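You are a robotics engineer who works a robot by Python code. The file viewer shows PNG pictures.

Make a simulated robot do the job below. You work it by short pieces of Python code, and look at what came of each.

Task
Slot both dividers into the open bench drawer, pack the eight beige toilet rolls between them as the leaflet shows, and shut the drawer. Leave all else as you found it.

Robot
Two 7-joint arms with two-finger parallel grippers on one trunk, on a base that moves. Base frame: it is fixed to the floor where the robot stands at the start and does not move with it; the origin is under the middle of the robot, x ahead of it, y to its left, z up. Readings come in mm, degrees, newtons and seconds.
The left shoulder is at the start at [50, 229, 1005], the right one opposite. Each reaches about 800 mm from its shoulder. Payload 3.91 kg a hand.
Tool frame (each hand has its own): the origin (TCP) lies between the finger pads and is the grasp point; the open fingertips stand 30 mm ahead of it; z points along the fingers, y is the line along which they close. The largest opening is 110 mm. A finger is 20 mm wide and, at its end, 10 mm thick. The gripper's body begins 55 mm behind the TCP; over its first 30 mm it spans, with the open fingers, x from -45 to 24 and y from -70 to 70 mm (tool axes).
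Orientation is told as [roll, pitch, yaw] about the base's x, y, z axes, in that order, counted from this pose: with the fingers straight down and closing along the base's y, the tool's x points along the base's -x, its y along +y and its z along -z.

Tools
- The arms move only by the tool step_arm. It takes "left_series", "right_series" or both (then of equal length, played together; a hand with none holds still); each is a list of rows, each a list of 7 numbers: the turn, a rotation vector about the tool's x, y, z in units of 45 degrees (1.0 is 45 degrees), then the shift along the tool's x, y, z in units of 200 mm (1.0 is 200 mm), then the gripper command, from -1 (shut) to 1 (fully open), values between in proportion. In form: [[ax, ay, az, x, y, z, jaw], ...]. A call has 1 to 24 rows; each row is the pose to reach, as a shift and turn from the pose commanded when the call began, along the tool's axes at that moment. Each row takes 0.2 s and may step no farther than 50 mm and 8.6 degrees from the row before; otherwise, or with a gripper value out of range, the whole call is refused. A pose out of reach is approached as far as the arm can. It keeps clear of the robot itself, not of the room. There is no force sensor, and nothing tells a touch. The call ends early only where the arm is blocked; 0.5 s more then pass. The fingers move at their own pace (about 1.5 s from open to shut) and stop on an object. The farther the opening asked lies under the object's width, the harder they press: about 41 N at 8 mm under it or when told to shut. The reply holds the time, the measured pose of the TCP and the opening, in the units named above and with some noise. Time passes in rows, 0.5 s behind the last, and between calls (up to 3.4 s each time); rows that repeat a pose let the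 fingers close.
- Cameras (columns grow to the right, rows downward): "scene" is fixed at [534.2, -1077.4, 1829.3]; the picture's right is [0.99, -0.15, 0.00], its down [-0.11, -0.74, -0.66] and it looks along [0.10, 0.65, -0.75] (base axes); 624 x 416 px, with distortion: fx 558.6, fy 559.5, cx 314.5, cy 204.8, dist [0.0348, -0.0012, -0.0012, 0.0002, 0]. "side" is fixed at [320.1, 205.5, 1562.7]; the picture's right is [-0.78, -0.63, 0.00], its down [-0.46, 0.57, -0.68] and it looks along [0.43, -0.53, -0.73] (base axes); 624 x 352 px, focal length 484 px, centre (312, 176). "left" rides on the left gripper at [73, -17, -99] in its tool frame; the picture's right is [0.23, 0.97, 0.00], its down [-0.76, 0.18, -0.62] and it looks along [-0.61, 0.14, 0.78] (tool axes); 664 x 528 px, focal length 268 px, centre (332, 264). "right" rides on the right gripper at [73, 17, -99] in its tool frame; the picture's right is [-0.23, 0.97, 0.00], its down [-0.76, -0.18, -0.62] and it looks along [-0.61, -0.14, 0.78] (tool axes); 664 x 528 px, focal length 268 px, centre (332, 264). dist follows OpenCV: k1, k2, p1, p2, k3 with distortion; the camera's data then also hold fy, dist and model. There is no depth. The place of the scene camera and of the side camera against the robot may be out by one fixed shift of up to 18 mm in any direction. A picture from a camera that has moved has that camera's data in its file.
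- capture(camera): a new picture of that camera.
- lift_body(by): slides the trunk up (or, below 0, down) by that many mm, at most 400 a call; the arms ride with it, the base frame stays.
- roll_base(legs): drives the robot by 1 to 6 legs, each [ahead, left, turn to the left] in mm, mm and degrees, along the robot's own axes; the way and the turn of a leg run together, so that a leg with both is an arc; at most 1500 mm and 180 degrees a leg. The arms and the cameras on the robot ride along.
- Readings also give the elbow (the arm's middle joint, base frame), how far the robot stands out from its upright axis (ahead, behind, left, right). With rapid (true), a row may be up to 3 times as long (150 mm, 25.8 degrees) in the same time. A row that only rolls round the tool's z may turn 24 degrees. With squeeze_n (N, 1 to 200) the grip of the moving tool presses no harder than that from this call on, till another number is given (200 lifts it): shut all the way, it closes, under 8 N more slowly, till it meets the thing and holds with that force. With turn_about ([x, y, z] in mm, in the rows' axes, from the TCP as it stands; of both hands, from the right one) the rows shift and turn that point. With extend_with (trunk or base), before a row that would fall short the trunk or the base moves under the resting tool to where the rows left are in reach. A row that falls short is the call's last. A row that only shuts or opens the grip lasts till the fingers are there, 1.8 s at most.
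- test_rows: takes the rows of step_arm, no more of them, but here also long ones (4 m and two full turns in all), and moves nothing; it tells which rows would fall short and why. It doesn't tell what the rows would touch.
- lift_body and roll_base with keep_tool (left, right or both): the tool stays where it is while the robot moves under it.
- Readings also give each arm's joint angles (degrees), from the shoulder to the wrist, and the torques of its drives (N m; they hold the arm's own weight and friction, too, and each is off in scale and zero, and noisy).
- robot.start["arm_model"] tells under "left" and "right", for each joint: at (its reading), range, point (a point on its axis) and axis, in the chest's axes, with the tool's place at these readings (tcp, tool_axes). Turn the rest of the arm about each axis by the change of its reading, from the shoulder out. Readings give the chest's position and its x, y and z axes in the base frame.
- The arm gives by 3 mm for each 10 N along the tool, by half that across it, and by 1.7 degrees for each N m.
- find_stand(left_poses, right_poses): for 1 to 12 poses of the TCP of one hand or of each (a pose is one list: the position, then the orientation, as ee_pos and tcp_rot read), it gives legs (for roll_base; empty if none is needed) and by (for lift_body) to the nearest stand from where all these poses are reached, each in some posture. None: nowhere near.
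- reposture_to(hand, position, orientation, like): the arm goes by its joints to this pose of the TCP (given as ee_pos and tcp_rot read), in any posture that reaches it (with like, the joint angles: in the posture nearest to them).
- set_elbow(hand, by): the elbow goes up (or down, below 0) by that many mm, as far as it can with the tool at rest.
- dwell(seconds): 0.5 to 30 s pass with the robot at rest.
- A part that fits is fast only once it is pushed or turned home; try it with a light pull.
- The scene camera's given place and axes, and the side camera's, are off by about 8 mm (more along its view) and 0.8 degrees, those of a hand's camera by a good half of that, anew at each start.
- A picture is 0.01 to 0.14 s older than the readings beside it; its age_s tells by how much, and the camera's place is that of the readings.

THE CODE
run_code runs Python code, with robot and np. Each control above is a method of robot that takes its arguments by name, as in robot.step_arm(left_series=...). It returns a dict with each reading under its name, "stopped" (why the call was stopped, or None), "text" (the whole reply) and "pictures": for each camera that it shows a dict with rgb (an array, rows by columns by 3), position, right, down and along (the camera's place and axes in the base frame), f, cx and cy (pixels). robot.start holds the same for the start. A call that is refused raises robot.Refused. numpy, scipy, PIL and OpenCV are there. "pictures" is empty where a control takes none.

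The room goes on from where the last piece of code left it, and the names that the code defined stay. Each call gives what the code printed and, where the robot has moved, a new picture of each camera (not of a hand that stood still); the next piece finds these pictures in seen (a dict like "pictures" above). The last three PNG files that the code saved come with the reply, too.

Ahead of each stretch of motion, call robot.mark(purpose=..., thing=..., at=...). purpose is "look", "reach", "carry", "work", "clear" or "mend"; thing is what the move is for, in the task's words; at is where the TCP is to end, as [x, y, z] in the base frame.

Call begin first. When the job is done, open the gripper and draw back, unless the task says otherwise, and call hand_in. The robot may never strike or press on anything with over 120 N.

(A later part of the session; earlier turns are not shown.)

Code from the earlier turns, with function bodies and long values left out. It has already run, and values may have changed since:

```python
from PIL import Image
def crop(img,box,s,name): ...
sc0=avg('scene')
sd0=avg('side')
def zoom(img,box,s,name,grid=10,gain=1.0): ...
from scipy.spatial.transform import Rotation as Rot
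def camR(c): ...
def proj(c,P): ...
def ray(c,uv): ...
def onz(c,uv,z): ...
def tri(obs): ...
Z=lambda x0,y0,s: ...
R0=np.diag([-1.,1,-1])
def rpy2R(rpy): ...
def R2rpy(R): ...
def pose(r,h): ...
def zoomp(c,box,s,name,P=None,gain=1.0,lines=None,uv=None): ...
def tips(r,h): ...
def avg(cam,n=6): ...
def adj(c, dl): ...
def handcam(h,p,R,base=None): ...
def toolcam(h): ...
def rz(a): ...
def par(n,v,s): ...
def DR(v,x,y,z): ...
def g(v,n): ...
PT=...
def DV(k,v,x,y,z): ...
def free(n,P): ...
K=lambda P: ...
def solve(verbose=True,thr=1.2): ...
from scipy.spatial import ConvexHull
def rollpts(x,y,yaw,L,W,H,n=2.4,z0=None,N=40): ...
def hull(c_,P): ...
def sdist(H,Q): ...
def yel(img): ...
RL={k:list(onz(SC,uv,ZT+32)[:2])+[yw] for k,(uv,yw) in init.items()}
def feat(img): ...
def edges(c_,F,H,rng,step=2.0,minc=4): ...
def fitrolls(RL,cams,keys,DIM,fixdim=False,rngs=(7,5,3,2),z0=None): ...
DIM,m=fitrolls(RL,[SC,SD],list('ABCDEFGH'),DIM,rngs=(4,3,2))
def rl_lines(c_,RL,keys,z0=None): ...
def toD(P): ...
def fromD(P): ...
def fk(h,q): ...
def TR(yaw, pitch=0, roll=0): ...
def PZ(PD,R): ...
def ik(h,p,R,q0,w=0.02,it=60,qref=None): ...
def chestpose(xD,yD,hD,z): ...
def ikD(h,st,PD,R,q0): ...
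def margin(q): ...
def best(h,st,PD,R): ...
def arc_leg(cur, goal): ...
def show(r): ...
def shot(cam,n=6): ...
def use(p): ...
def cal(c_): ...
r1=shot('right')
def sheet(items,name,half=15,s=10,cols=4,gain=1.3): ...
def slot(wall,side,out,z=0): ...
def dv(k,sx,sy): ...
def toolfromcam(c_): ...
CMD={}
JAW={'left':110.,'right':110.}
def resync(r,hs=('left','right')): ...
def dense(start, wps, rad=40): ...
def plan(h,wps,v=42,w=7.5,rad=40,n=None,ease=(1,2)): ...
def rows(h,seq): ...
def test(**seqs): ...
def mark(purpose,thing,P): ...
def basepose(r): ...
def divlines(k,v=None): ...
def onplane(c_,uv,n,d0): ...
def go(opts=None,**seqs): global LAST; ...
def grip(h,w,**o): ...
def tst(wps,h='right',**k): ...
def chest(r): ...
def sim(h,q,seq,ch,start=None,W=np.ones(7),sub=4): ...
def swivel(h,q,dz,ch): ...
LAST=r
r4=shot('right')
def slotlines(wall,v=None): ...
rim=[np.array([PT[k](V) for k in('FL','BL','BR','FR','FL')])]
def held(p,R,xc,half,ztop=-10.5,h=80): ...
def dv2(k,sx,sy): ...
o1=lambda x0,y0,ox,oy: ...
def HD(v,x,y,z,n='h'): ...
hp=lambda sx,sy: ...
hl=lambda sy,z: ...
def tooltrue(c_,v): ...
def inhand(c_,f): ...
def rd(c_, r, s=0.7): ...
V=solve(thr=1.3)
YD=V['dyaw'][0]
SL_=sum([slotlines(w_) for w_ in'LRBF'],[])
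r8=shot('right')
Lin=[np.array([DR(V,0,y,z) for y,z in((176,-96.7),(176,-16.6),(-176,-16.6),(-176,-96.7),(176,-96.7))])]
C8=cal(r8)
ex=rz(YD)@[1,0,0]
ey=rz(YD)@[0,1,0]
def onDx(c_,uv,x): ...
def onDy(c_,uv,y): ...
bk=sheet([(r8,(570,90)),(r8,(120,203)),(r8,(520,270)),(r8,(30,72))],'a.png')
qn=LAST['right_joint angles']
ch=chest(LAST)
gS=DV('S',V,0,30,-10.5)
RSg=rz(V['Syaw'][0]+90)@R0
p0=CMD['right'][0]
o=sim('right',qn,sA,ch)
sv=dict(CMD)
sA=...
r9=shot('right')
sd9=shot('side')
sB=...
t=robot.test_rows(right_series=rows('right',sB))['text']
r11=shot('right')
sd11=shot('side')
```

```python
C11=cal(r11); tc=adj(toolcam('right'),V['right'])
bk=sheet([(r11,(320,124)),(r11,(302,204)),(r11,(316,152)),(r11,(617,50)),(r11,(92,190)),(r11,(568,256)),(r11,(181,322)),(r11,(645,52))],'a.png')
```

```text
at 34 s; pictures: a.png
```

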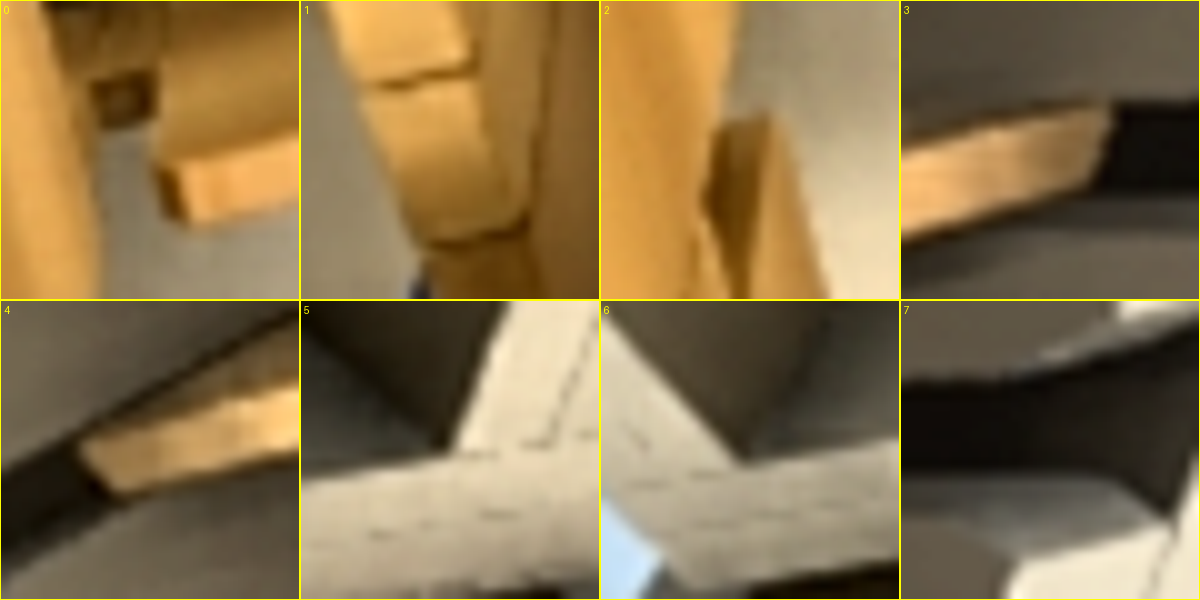

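```python
print('L notch +y top corners',[toD(onz(C11,bk(*u),744.5)) for u in((175,166),(192,229))])
print('L ends',[toD(onz(C11,bk(*u),744.5)) for u in((1113,103),(1093,183),(80,447),(118,495))])
print('corners',[toD(onz(C11,bk(*u),763.1)) for u in((450,457),(750,466),(1008,562),(1172,523))])
print('S seam',[toD(onz(C11,bk(*u),839.9+11.4)) for u in((362,87),(472,71),(420,249),(525,228))])
print('S seam tool',[onplane(tc,bk(*u),[0,0,1],-11.4) for u in((362,87),(472,71),(420,249),(525,228))])
print('S notch mouth',[toD(onz(C11,bk(*u),839.9-68.6)) for u in((722,121),(776,110))],[onplane(tc,bk(*u),[0,0,1],68.6) for u in((722,121),(776,110))])
```

```text
L notch +y top corners [array([ -1.85,   5.12, 744.5 ]), array([  1.95,   5.25, 744.5 ])]
L ends [array([ -1.82, 174.89, 744.5 ]), array([  1.79, 175.26, 744.5 ]), array([  -1.43, -173.9 ,  744.5 ]), array([   2.33, -174.08,  744.5 ])]
corners [array([130.99, 171.52, 763.1 ]), array([ 130.65, -170.99,  763.1 ]), array([  4.9 , 171.06, 763.1 ]), array([  5.04, 178.43, 763.1 ])]
S seam [array([ -2.77,  -1.89, 851.3 ]), array([ -2.47,   1.71, 851.3 ]), array([  3.18,  -1.85, 851.3 ]), array([  3.26,   1.79, 851.3 ])]
S seam tool [array([ 34.63,  -2.13, -11.4 ]), array([ 34.32,   1.44, -11.4 ]), array([ 28.71,  -2.1 , -11.4 ]), array([ 28.63,   1.51, -11.4 ])]
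S notch mouth [array([  3.89,  -1.26, 771.3 ]), array([  4.04,   1.9 , 771.3 ])] [array([27.48, -1.81, 68.6 ]), array([27.33,  1.33, 68.6 ])]
at 34 s; pictures: none, as the robot has not moved
```

```python
Rc_=rz(YD)@Rot.from_rotvec([-.15,-.2,0],degrees=True).as_matrix()@R0
r=go(right=plan('right',[(fromD([31.5,0,800]),Rc_,0)],v=10))
r12=shot('right'); sd12=shot('side')
bk=sheet([(r11,(302,204)),(r12,(302,204)),(r11,(236,16)),(r12,(236,16))],'b.png')
zoomp(cal(sd12),(270,120,500,352),5,'a.png',lines=held(*CMD['right'],31.6,135.1,-11.4),gain=1.5)
```

```text
right D [ 32.53   0.51 799.4 ] err [ 1.03  0.51 -0.6 ] [ 0.05 -0.2   0.01] w 3.5 q [43.7, 28.5, -61.5, 82.4, 50.4, -86.9, 129.3] tq [10.94, 0.55, 6.19, 4.67, -0.09, 0.09, -0.05] chest 1216.0
at 36 s; pictures: scene, right, side, b.png, a.png
```

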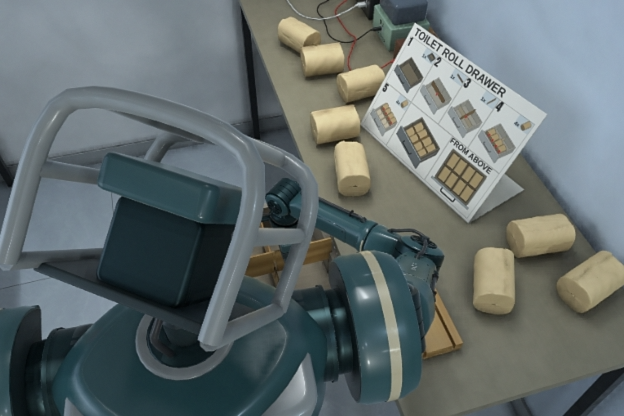

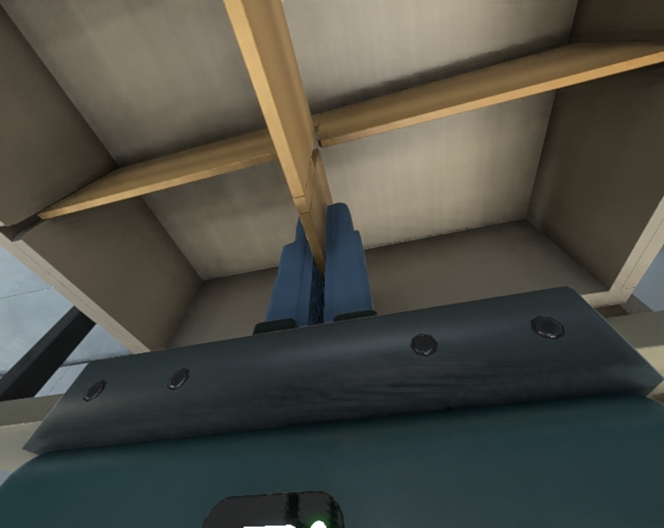

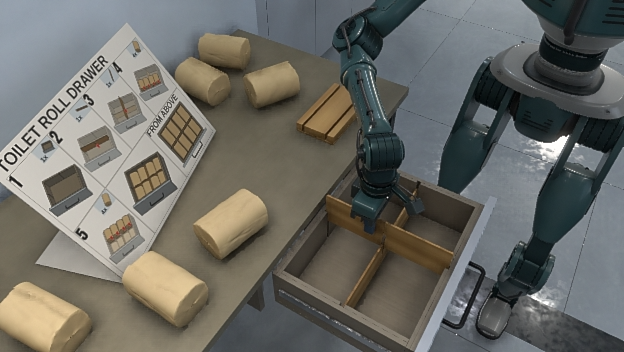

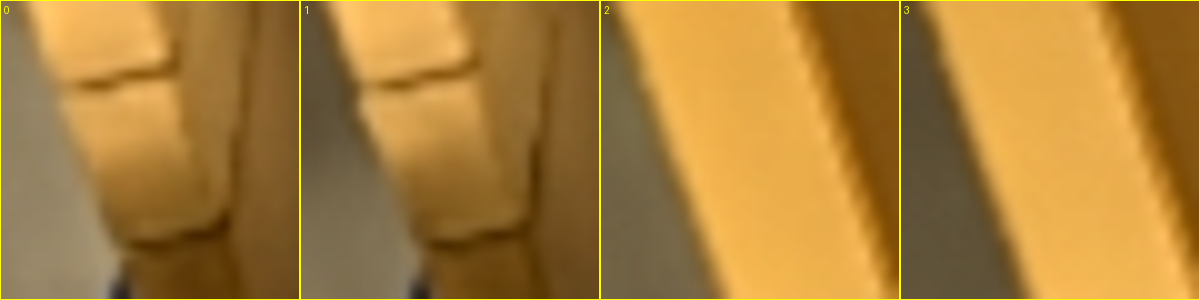

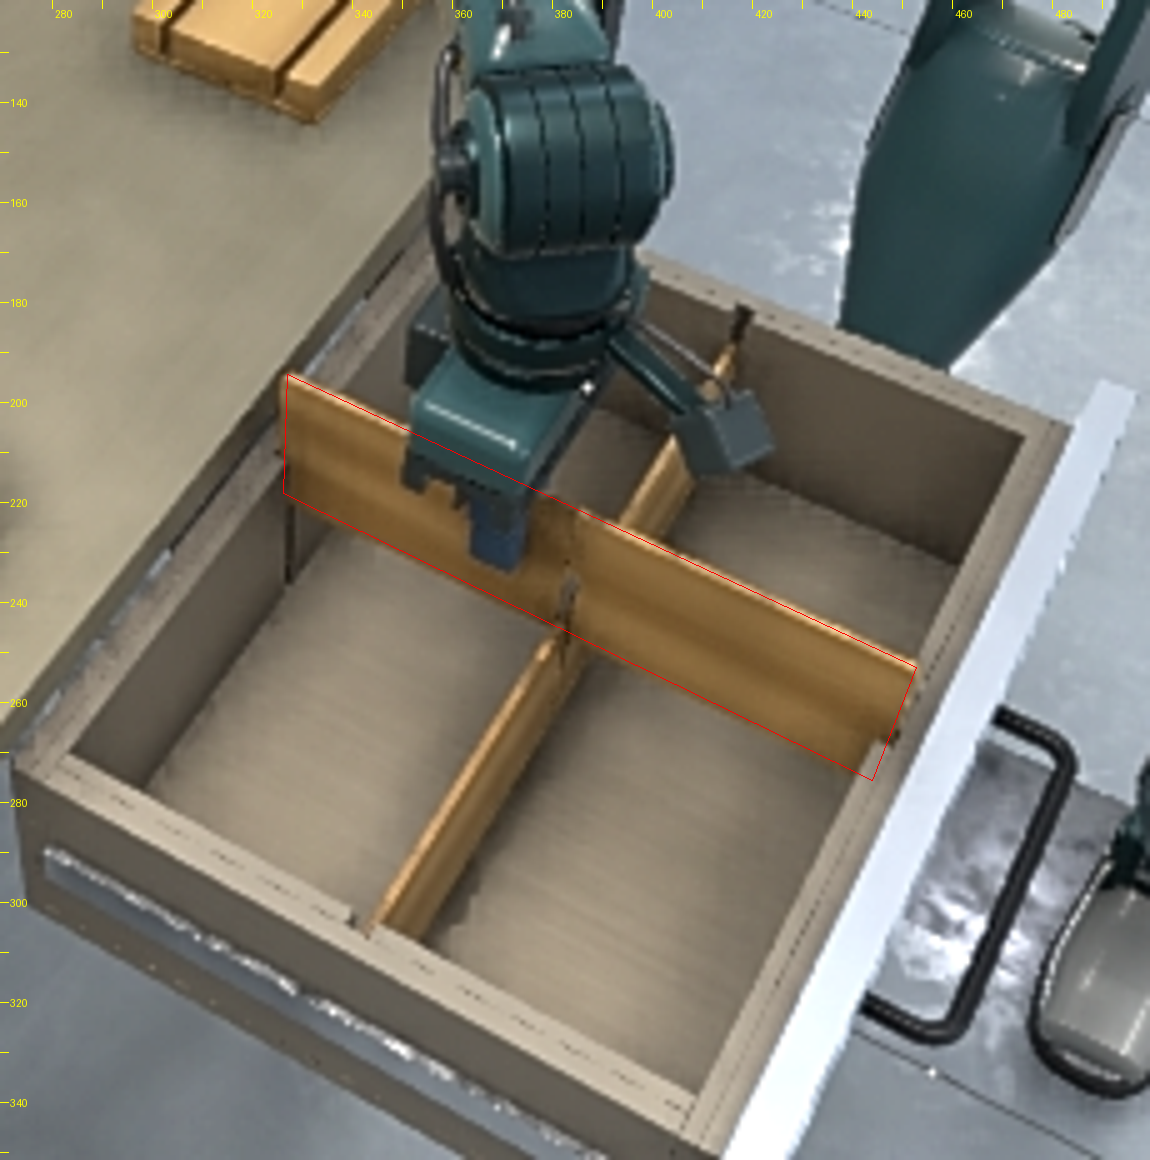

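```python
r=go(right=plan('right',[(fromD([31.2,0,732]),Rc_,0)],v=14,ease=(1,3)))
r13=shot('right'); sd13=shot('side')
C13=cal(r13); print('cam-derived err',rz(-YD)@(toolfromcam(r13)[0]-CMD['right'][0]))
Lin=[np.array([fromD([0,y,z]) for y,z in((176,664.4),(176,744.5),(-176,744.5),(-176,664.4),(176,664.4))])]
Sin=[np.array([fromD([y,0,z]) for y,z in((135,664.4),(135,744.5),(-135,744.5),(-135,664.4),(135,664.4))])]
zoomp(cal(sd13),(270,140,500,352),5,'a.png',lines=Lin+Sin,gain=1.5)
SC=cal(sc0); SD=cal(sd0); ZT=800.3
C4=cal(r4); C4['es']=2; C1=cal(r1); C1['es']=2
print(fitrolls(RL,[SC,SD],list('ABCDEFGH'),DIM,fixdim=True,rngs=(3,2)))
DIM,m=fitrolls(RL,[SC,SD],list('ABCDEFGH'),DIM,rngs=(2,2)); print(DIM,m)
for k in RL: print(k,toD(np.r_[RL[k][:2],0]),RL[k][2]-YD)
zoomp(C4,(0,60,280,340),4,'b.png',lines=rl_lines(C4,RL,'FGH'))
```

```text
right D [ 31.04  -0.11 732.5 ] err [-0.16 -0.11  0.5 ] [ 0.05 -0.2   0.11] w 3.5 q [40.7, 24.3, -64.2, 70.8, 47.7, -77.2, 125.6] tq [10.58, 0.56, 5.42, 4.5, -0.03, 0.06, -0.02] chest 1216.3
cam-derived err [-0.15  0.06  0.55]
(array([112.62,  77.87,  76.11,   2.67]), np.float64(0.30909048994572697))
[113.76  77.87  74.83   2.8 ] 0.2675508753366661
A [269.81 767.96   0.  ] -61.30340347689303
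B [305.49 630.27   0.  ] -3.1282258480417964
C [379.54 489.13   0.  ] 6.078018603383279
D [253.4  341.28   0.  ] -0.9679801620378585
E [242.11 173.87   0.  ] 78.52356411220094
F [ 424.73 -218.12    0.  ] 61.93965436832669
G [ 580.09 -139.62    0.  ] -5.746782616186865
H [ 619.21 -276.86    0.  ] 16.933662668568292
at 38 s; pictures: scene, right, side, a.png, b.png
```

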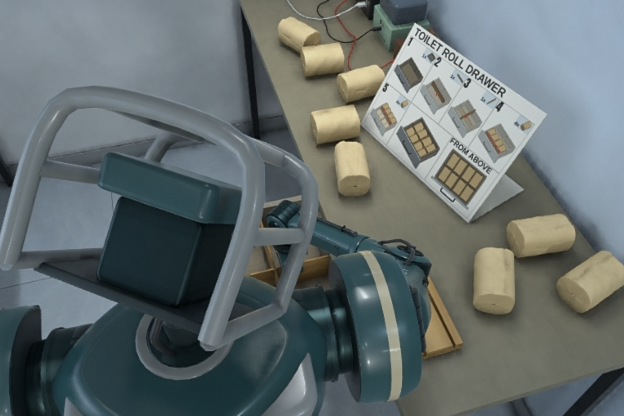

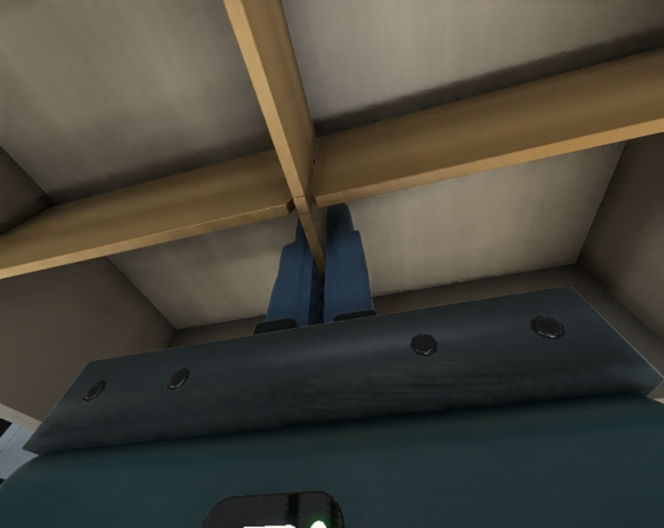

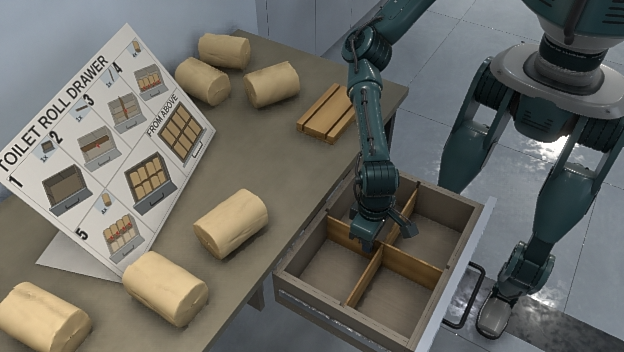

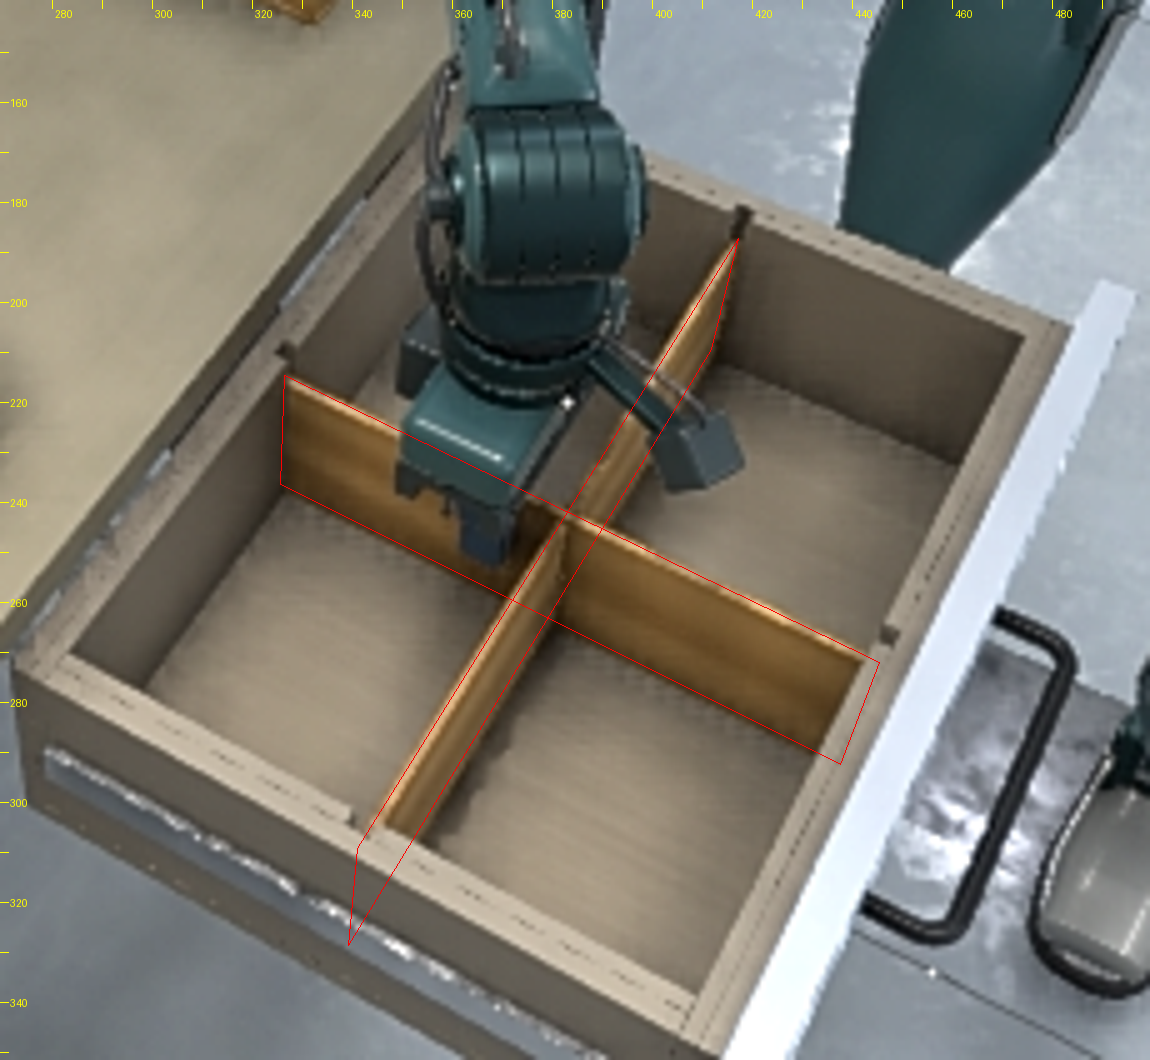

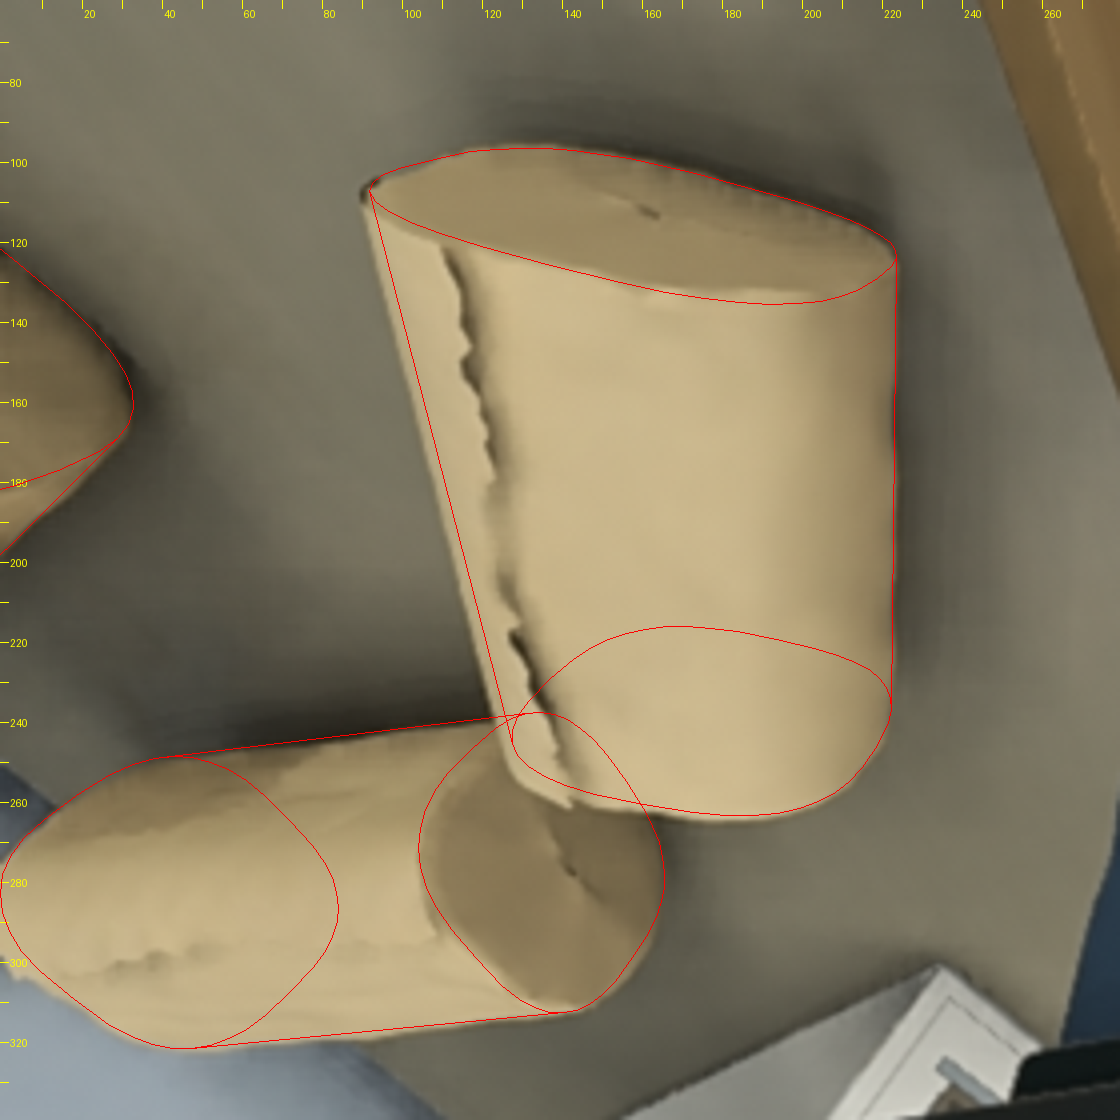

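```python
ZF=664.3; HH=37.4
def RT(yaw,pitch=0,tilt=0): # tilt about the drawer's x: >0 points the fingers toward +y
    return rz(YD)@Rot.from_euler('x',tilt,degrees=True).as_matrix()@rz(yaw)@Rot.from_euler('y',-pitch,degrees=True).as_matrix()@R0
def grasp(k,h,pitch=0,flip=0):
    yaw=RL[k][2]-YD+flip; R=RT(yaw,pitch); c_=np.r_[RL[k][:2],ZT+HH]
    p=c_+[0,0,h]-30*R[:,2]; return p,R,R.T@(c_-p)   # pose, and the roll's centre in the tool frame
def chain(h,q,start,segs,ch,verbose=False):
    sv=(CMD[h],JAW[h]); CMD[h]=start; 
    for name,wps,kw in segs:
        s_=plan(h,wps,**kw); o=sim(h,q,s_,ch); q=o[-1][0]; CMD[h]=s_[-1][:2]
        Q=np.array([t[0] for t in o]); print(name,len(s_),'err',round(max(t[1] for t in o),1),'margin',round(min(margin(t[0]) for t in o)),'end',q.round(),'elbow z min',round(min(t[2][2] for t in o)),'max step',np.abs(np.diff(Q,axis=0)).max().round())
    CMD[h],JAW[h]=sv; return q
U=np.array([0,0,1.])
p0=CMD['right'][0]; pF,RF,cF=grasp('F',-3); pG,RG,cG=grasp('G',11,17); pH,RH,cH=grasp('H',-1,12)
R1=RT(0,0,-16); p1=fromD([-66,-120,ZF+39.5])-R1@cF
R2=RT(0,17); p2=fromD([-66,-47,ZF+HH+25])-R2@cG
segs=[('toF',[(p0+75*U,RT(0),22),(fromD([150,-70,900]),RT(20),70),(pF+70*U,RF,100),(pF,RF,100)],dict(rad=[25,80,30],ease=(2,3))),
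('F in',[(pF+55*U,RF,0),(fromD([170,-150,915]),RT(25),0),(p1+135*U,R1,0),(p1,R1,0)],dict(rad=[30,80,40],ease=(2,3))),
('toG',[(p1-100*R1[:,2],R1,84),(fromD([150,-120,905]),RT(-3,8),100),(pG-70*RG[:,2],RG,100),(pG,RG,100)],dict(rad=[30,80,30],ease=(2,3))),
('G in',[(pG+45*U,RG,0),(fromD([170,-110,925]),RT(0,17),0),(p2+110*U,R2,0),(p2,R2,0)],dict(rad=[30,80,40],ease=(2,3))),
('toH',[(p2+70*U,R2,84),(fromD([150,-120,905]),RT(5,15),100),(pH-70*RH[:,2],RH,100),(pH,RH,100)],dict(rad=[30,80,30],ease=(2,3))),
('H up',[(pH+60*U,RH,0),(fromD([200,-150,940]),RT(40,12),0)],dict(rad=30))]
q=chain('right',LAST['right_joint angles'],CMD['right'],segs,chest(LAST))
pt,Rt=CMD['right']
zoomp(cal(sd13),(380,200,440,260),14,'a.png',P=np.array([pt+Rt@v_ for v_ in([73,17,-99],[73,17,-79],[93,17,-99],[24,70,-55],[-45,70,-55])]),gain=1.6)
```

```text
toF 18 err 0.0 margin 24 end [ 28.  95. -65.  92.  95. -54.  19.] elbow z min 1006 max step 14.0
F in 19 err 0.0 margin 8 end [ 37.  19. -71.  80.  54. -90. 141.] elbow z min 980 max step 15.0
toG 22 err 0.0 margin 12 end [ 41.  72. -51.  51.  68. -68.  71.] elbow z min 983 max step 10.0
G in 22 err 0.0 margin 0 end [ 44.  10. -76.  77.  36. -98. 148.] elbow z min 997 max step 13.0
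toH 23 err 0.0 margin 5 end [ 35.  91. -76.  54. 111. -47.  27.] elbow z min 1000 max step 12.0
H up 14 err 0.0 margin 13 end [ 38.  79. -55. 131.  61. -84.  95.] elbow z min 1166 max step 11.0
at 38 s; pictures: a.png
```

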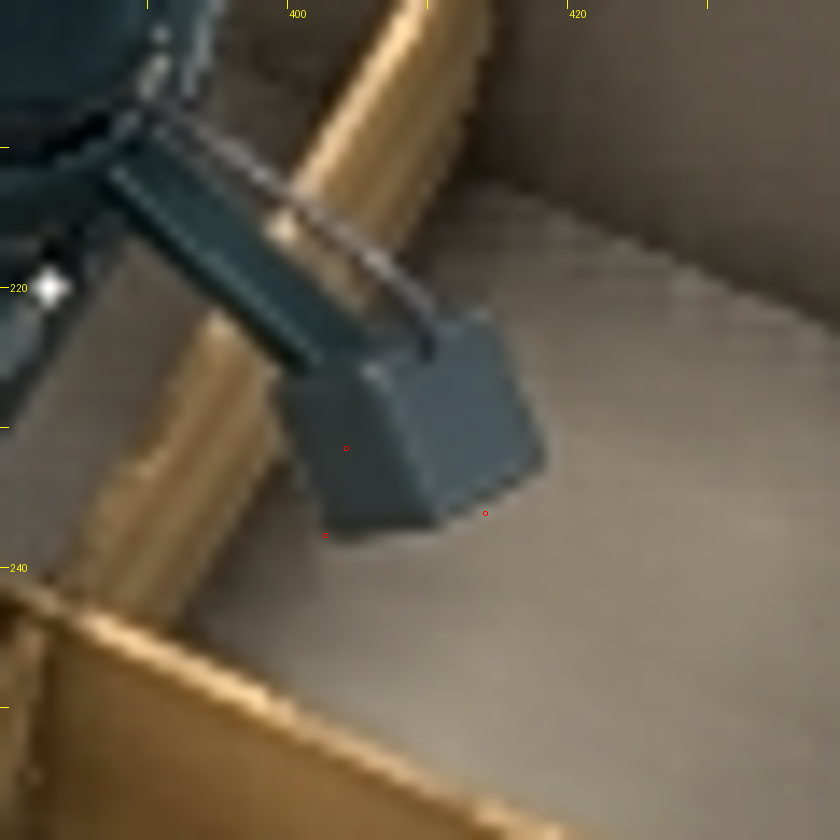

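```python
def run(wps,h='right',opts=None,**kw):
    s_=plan(h,wps,**kw)
    if len(s_)<=24:
        t=robot.test_rows(**{h+'_series':rows(h,s_)})['text']
        if 'every row' not in t: print(t); raise RuntimeError('not in reach')
    else:
        o=sim(h,LAST[h+'_joint angles'],s_,chest(LAST)); assert max(t[1] for t in o)<1,'sim fails'
    return go(opts=opts,**{h:s_})
mark('clear','short divider',p0+75*U)
grip('right',20)
mark('reach','toilet roll',pF)
r=run(segs[0][1],**segs[0][2])
r14=shot('right'); C=cal(r14)
zoomp(C,(0,0,664,400),1.8,'a.png',lines=rl_lines(C,RL,'F'))
```

```text
right D [ 30.94  -0.09 732.5 ] err [-0.26 -0.09  0.5 ] [ 0.05 -0.2   0.11] w 20.4 q [40.7, 24.3, -64.2, 70.8, 47.7, -77.2, 125.6] tq [10.75, 0.72, 5.55, 4.85, 0.0, 0.01, -0.02] chest 1216.3
right D [ 425.45 -218.25  862.3 ] err [ 0.72 -0.13 -2.4 ] [ 0.32  0.17 -0.12] w 99.7 q [26.3, 95.5, -62.9, 91.8, 95.2, -53.3, 18.7] tq [4.08, 9.14, 6.21, -0.57, -0.1, 0.04, 0.03] chest 1216.2
at 42 s; pictures: scene, right, side, a.png
```

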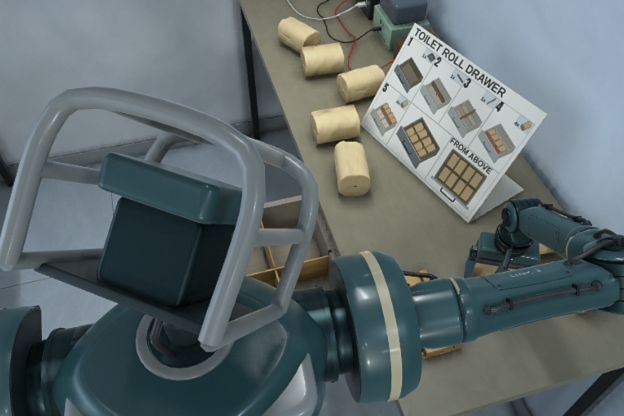

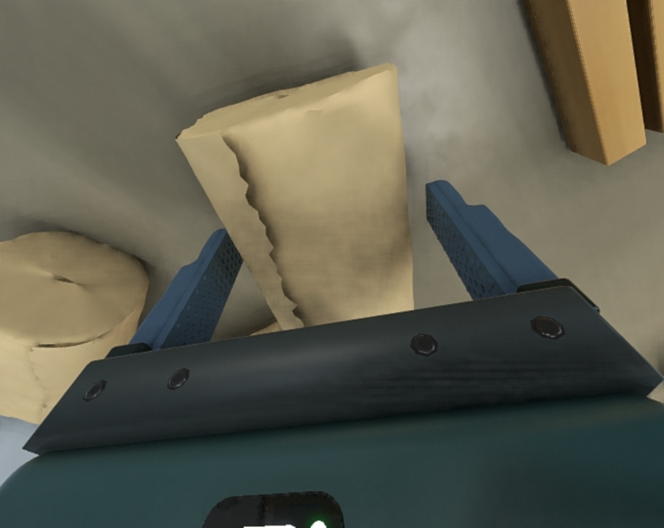

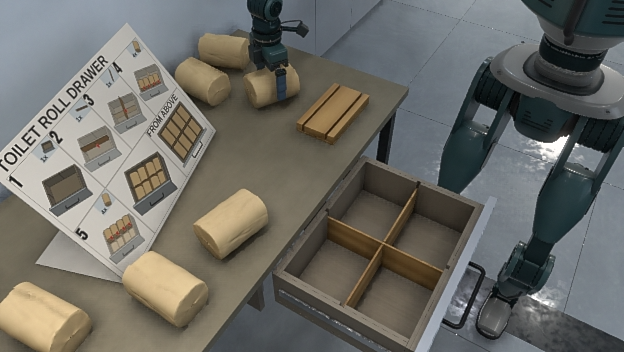

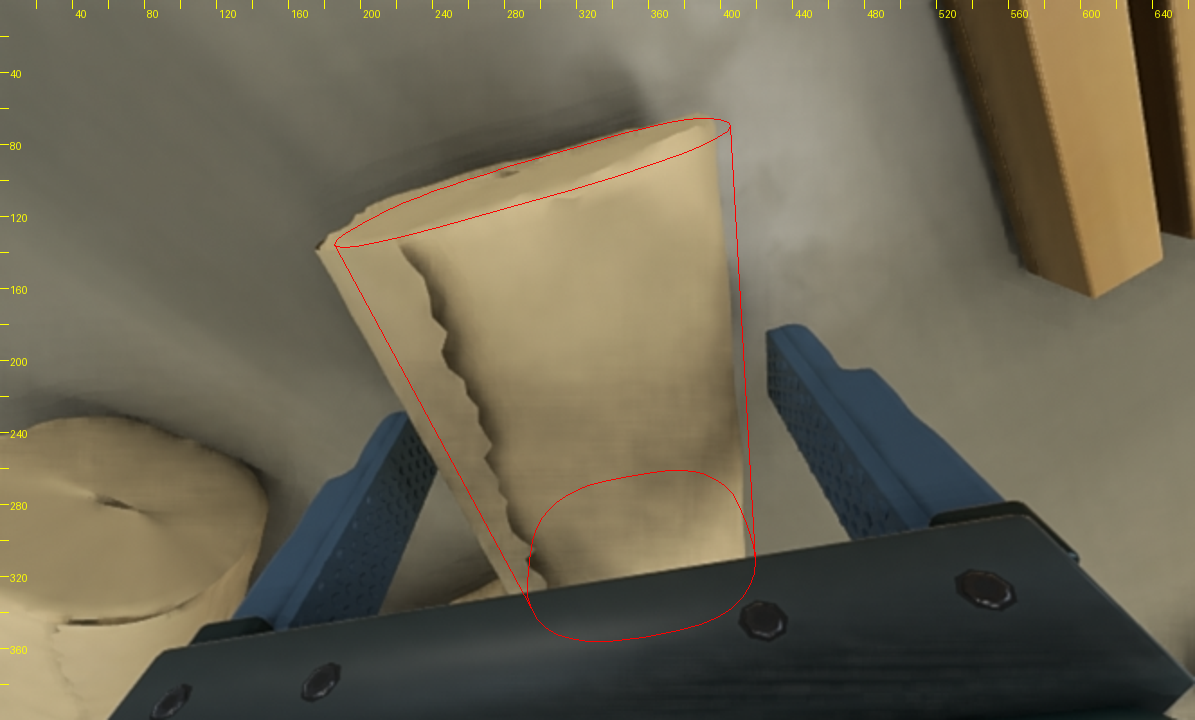

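```python
r=grip('right',0,squeeze_n=20)
r15=shot('right'); C=cal(r15)
print('cam-derived err',rz(-YD)@(toolfromcam(r15)[0]-CMD['right'][0]))
C['es']=3; T_={'F':RL['F'].copy()}
print(fitrolls(T_,[C],['F'],DIM,fixdim=True,rngs=(4,3,2)),T_['F']-RL['F'])
pt,Rt=toolfromcam(r15); print('centre in tool',Rt.T@(np.r_[T_['F'][:2],ZT+HH]-pt))
zoomp(C,(0,0,664,400),1.8,'a.png',lines=rl_lines(C,T_,'F'))
```

```text
right D [ 425.72 -217.78  863.3 ] err [ 0.98  0.34 -1.4 ] [-0.08  0.27 -0.23] w 43.3 q [26.4, 95.4, -62.7, 91.6, 95.1, -53.9, 18.7] tq [4.08, 9.06, 6.66, -1.12, 0.0, -0.07, -0.04] chest 1216.2
cam-derived err [ 0.69  0.38 -0.72]
(array([113.76,  77.87,  74.83,   2.8 ]), np.float64(0.9959117811234837)) [0.98 0.26 0.25]
centre in tool [ 0.07 -0.46 26.28]
at 45 s; pictures: scene, right, side, a.png
```

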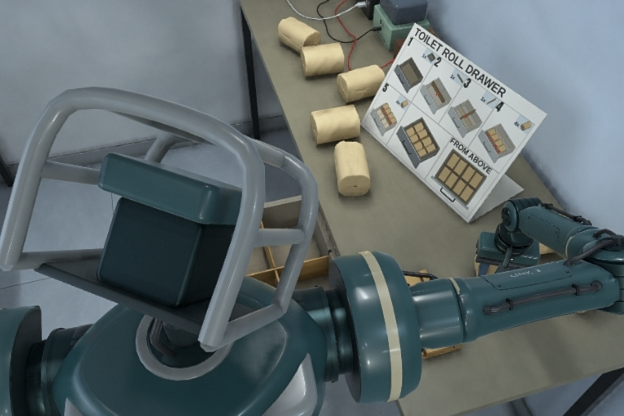

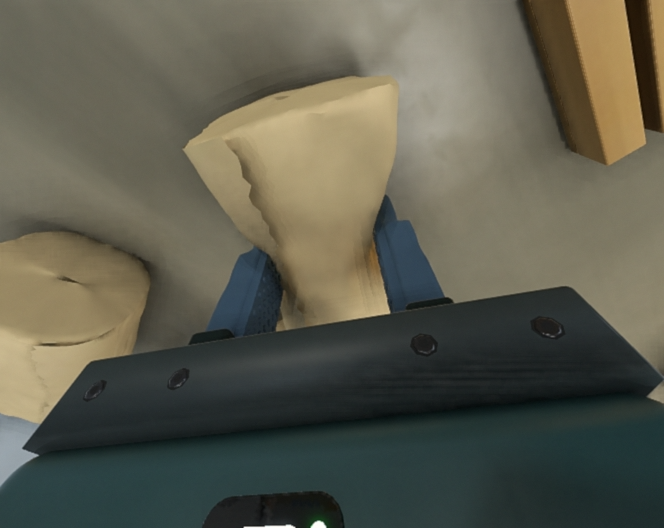

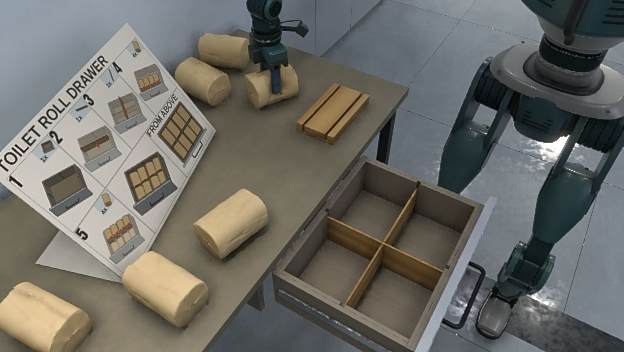

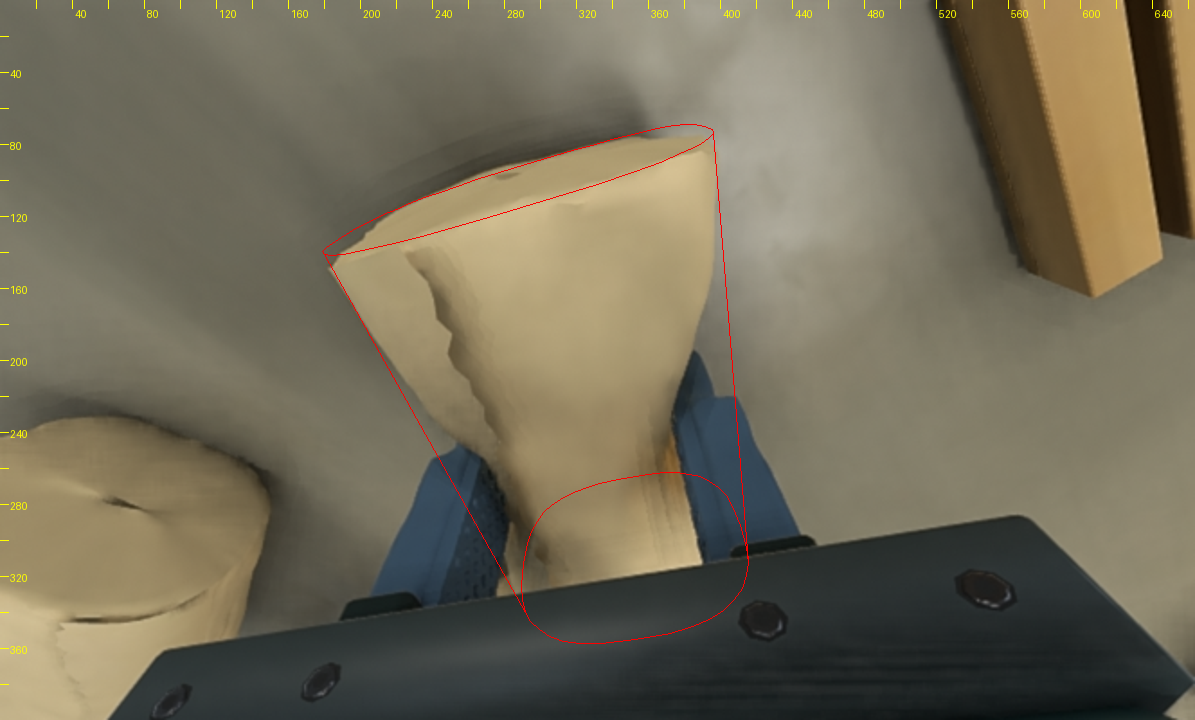

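```python
cF=np.array([0,-.4,26.0])
R1=RT(0,0,-12); c1=fromD([-66.2,-121,ZF+38.5]); p1=c1-R1@cF
JAW['right']=56
mark('carry','toilet roll',p1)
r=run([(pF+55*U,RF,56),(fromD([170,-150,918]),RT(25),56),(p1+150*U,R1,56),(p1+112*U,R1,56)],rad=[30,80,30],ease=(2,3))
r16=shot('right'); sd16=shot('side'); C=cal(r16); D_=cal(sd16)
def heldlines(c_,p,R,cen,pitch=0):
    P=rollpts(0,0,0,*DIM,z0=-DIM[2]/2); Rr=R@R0.T@Rot.from_euler('y',pitch,degrees=True).as_matrix(); P=P@Rr.T+p+R@cen
    v=ConvexHull(proj(c_,P)).vertices
    return [np.r_[P[:40],P[:1]],np.r_[P[40:],P[40:41]],P[np.r_[v,v[0]]]]
rim=[np.array([PT[k](V) for k in('FL','BL','BR','FR','FL')])]
zoomp(C,(0,0,664,400),1.8,'a.png',lines=heldlines(C,*toolfromcam(r16),cF)+rim)
zoomp(D_,(340,110,500,290),6,'b.png',lines=heldlines(D_,*toolfromcam(r16),cF),gain=1.4)
```

```text
right D [ -64.86 -114.81  841.4 ] err [1.34 0.39 1.25] [-0.3   0.1   0.02] w 55.9 q [41.2, 23.6, -65.8, 100.5, 57.7, -103.1, 150.7] tq [9.14, -0.24, 6.03, 5.56, 0.14, 0.03, 0.0] chest 1216.6
at 49 s; pictures: scene, right, side, a.png, b.png
```

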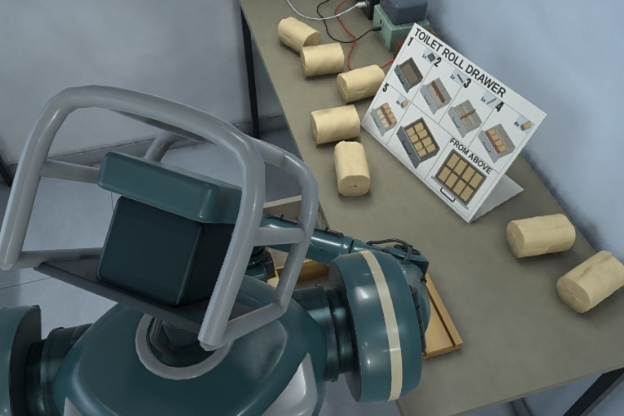

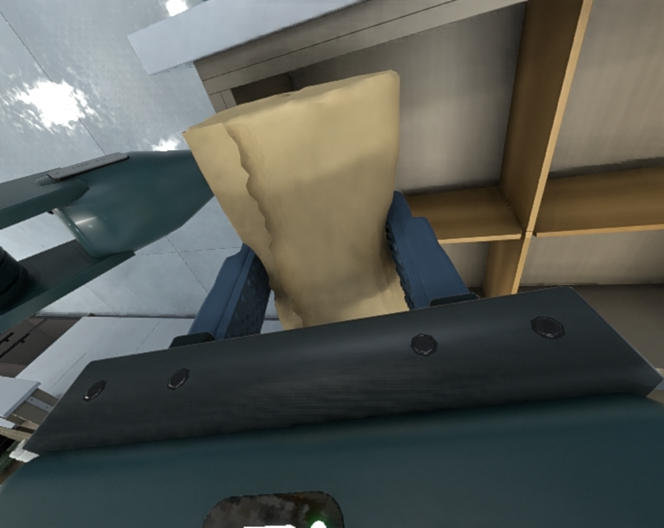

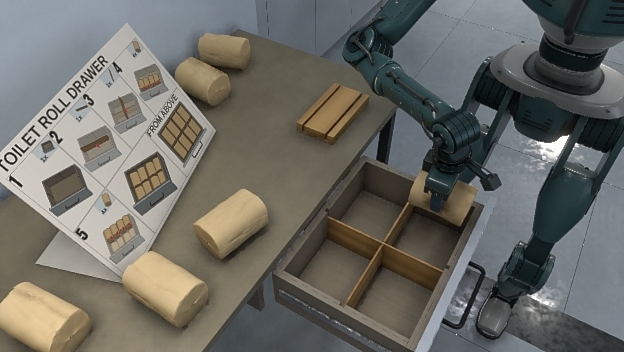

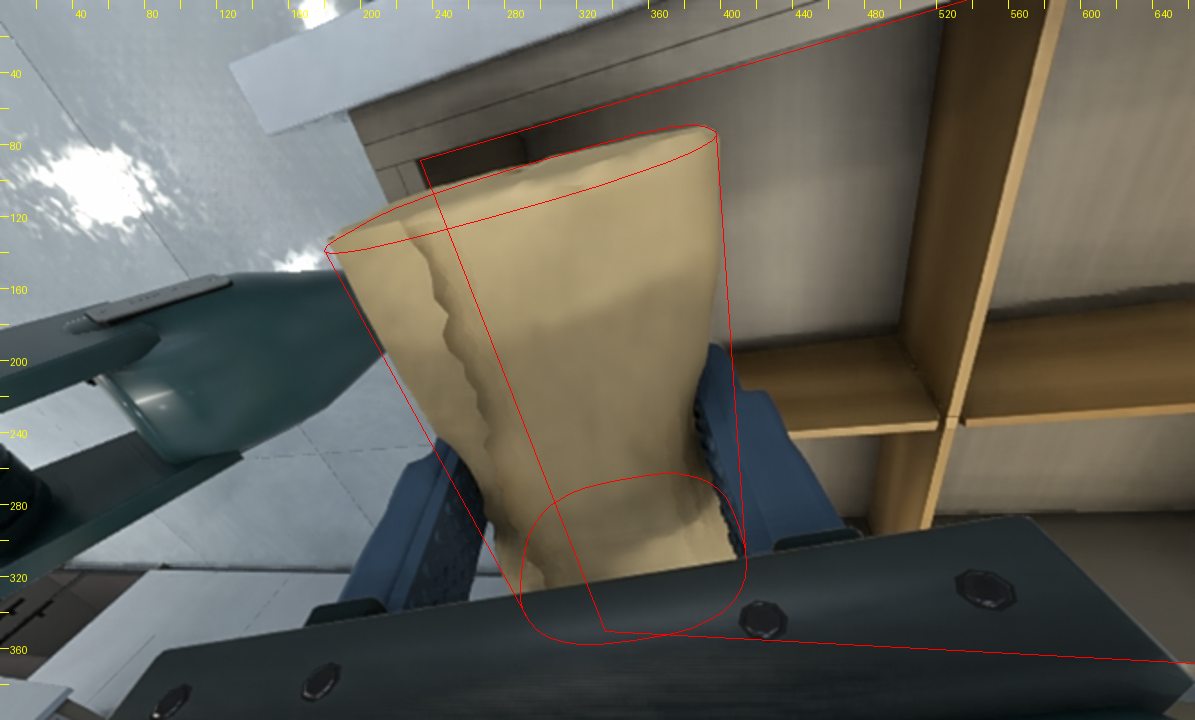

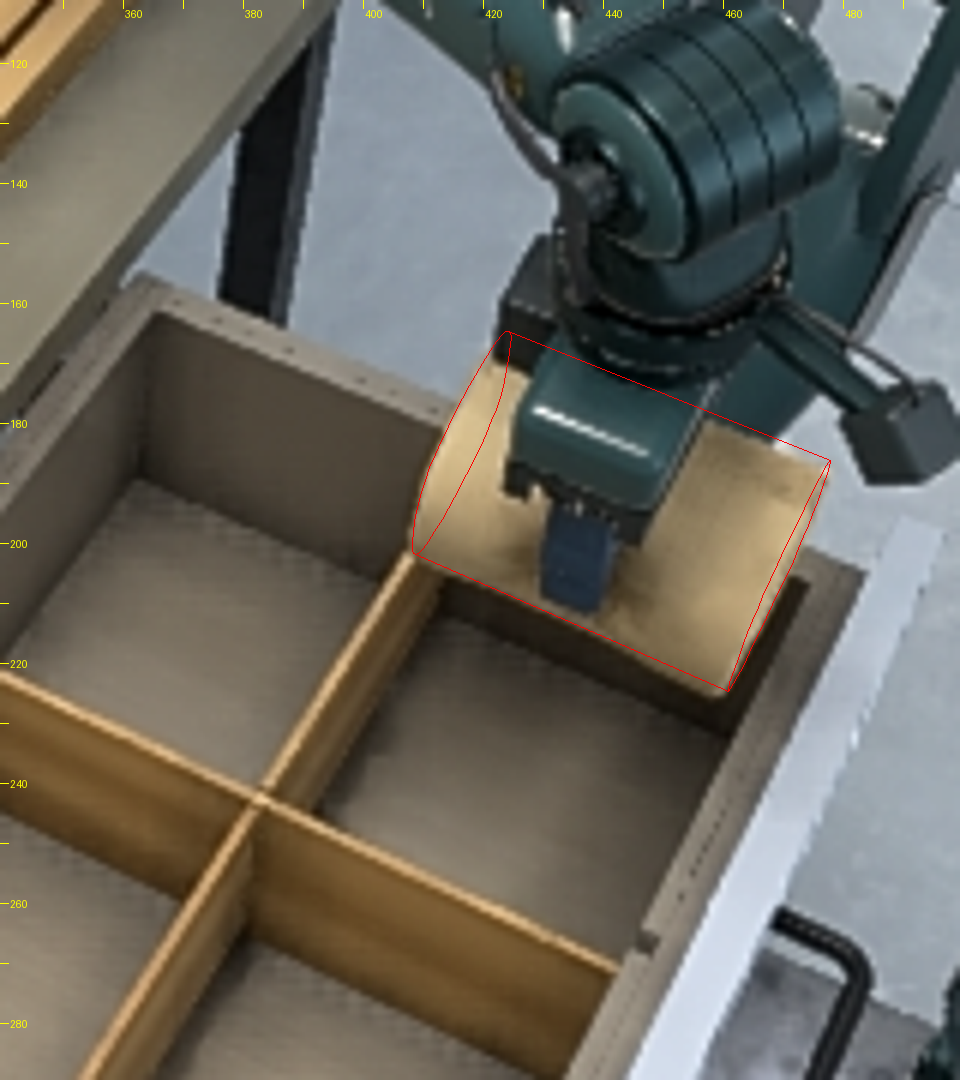

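```python
p1=p1-rz(YD)@[1,0,0.5]
r=run([(p1,R1,56)],v=30,ease=(1,3))
r17=shot('right',2)
mark('clear','toilet roll',p1-95*R1[:,2])
r=grip('right',80)
r18=shot('right',2)
pG,RG,cG=grasp('G',20,17)
r=run([(p1-95*R1[:,2],R1,80)],v=30,ease=(2,1))
r19=shot('right'); sd19=shot('side'); C=cal(r19); D_=cal(sd19)
Image.fromarray(np.c_['1',r17['rgb'][:400],r18['rgb'][:400]]).save('c.png')
IN={'F':np.r_[fromD([-66.2,-129,0])[:2],YD]}
zoomp(C,(0,0,664,400),1.8,'a.png',lines=rl_lines(C,IN,'F',z0=ZF)+rim)
```

```text
right D [ -67.55 -116.19  729.2 ] err [-0.35 -0.98  1.55] [-0.3   0.1   0.02] w 55.9 q [35.4, 19.9, -71.1, 83.8, 50.2, -88.2, 142.7] tq [8.3, -0.52, 4.65, 4.65, 0.13, 0.1, -0.04] chest 1216.6
right D [ -67.84 -115.24  728.  ] err [-0.64 -0.04  0.35] [-0.3   0.1   0.02] w 80.0 q [35.3, 19.9, -71.1, 83.6, 50.1, -88.1, 142.5] tq [9.13, -0.99, 5.01, 5.46, 0.15, -0.07, -0.01] chest 1216.5
right D [-68.27 -93.92 821.1 ] err [-1.07  1.53  0.53] [-0.1   0.2   0.01] w 79.9 q [42.1, 21.8, -66.7, 93.8, 56.9, -100.0, 147.0] tq [9.77, -0.65, 5.56, 4.57, 0.15, -0.08, -0.02] chest 1216.8
at 53 s; pictures: scene, right, side, c.png, a.png
```

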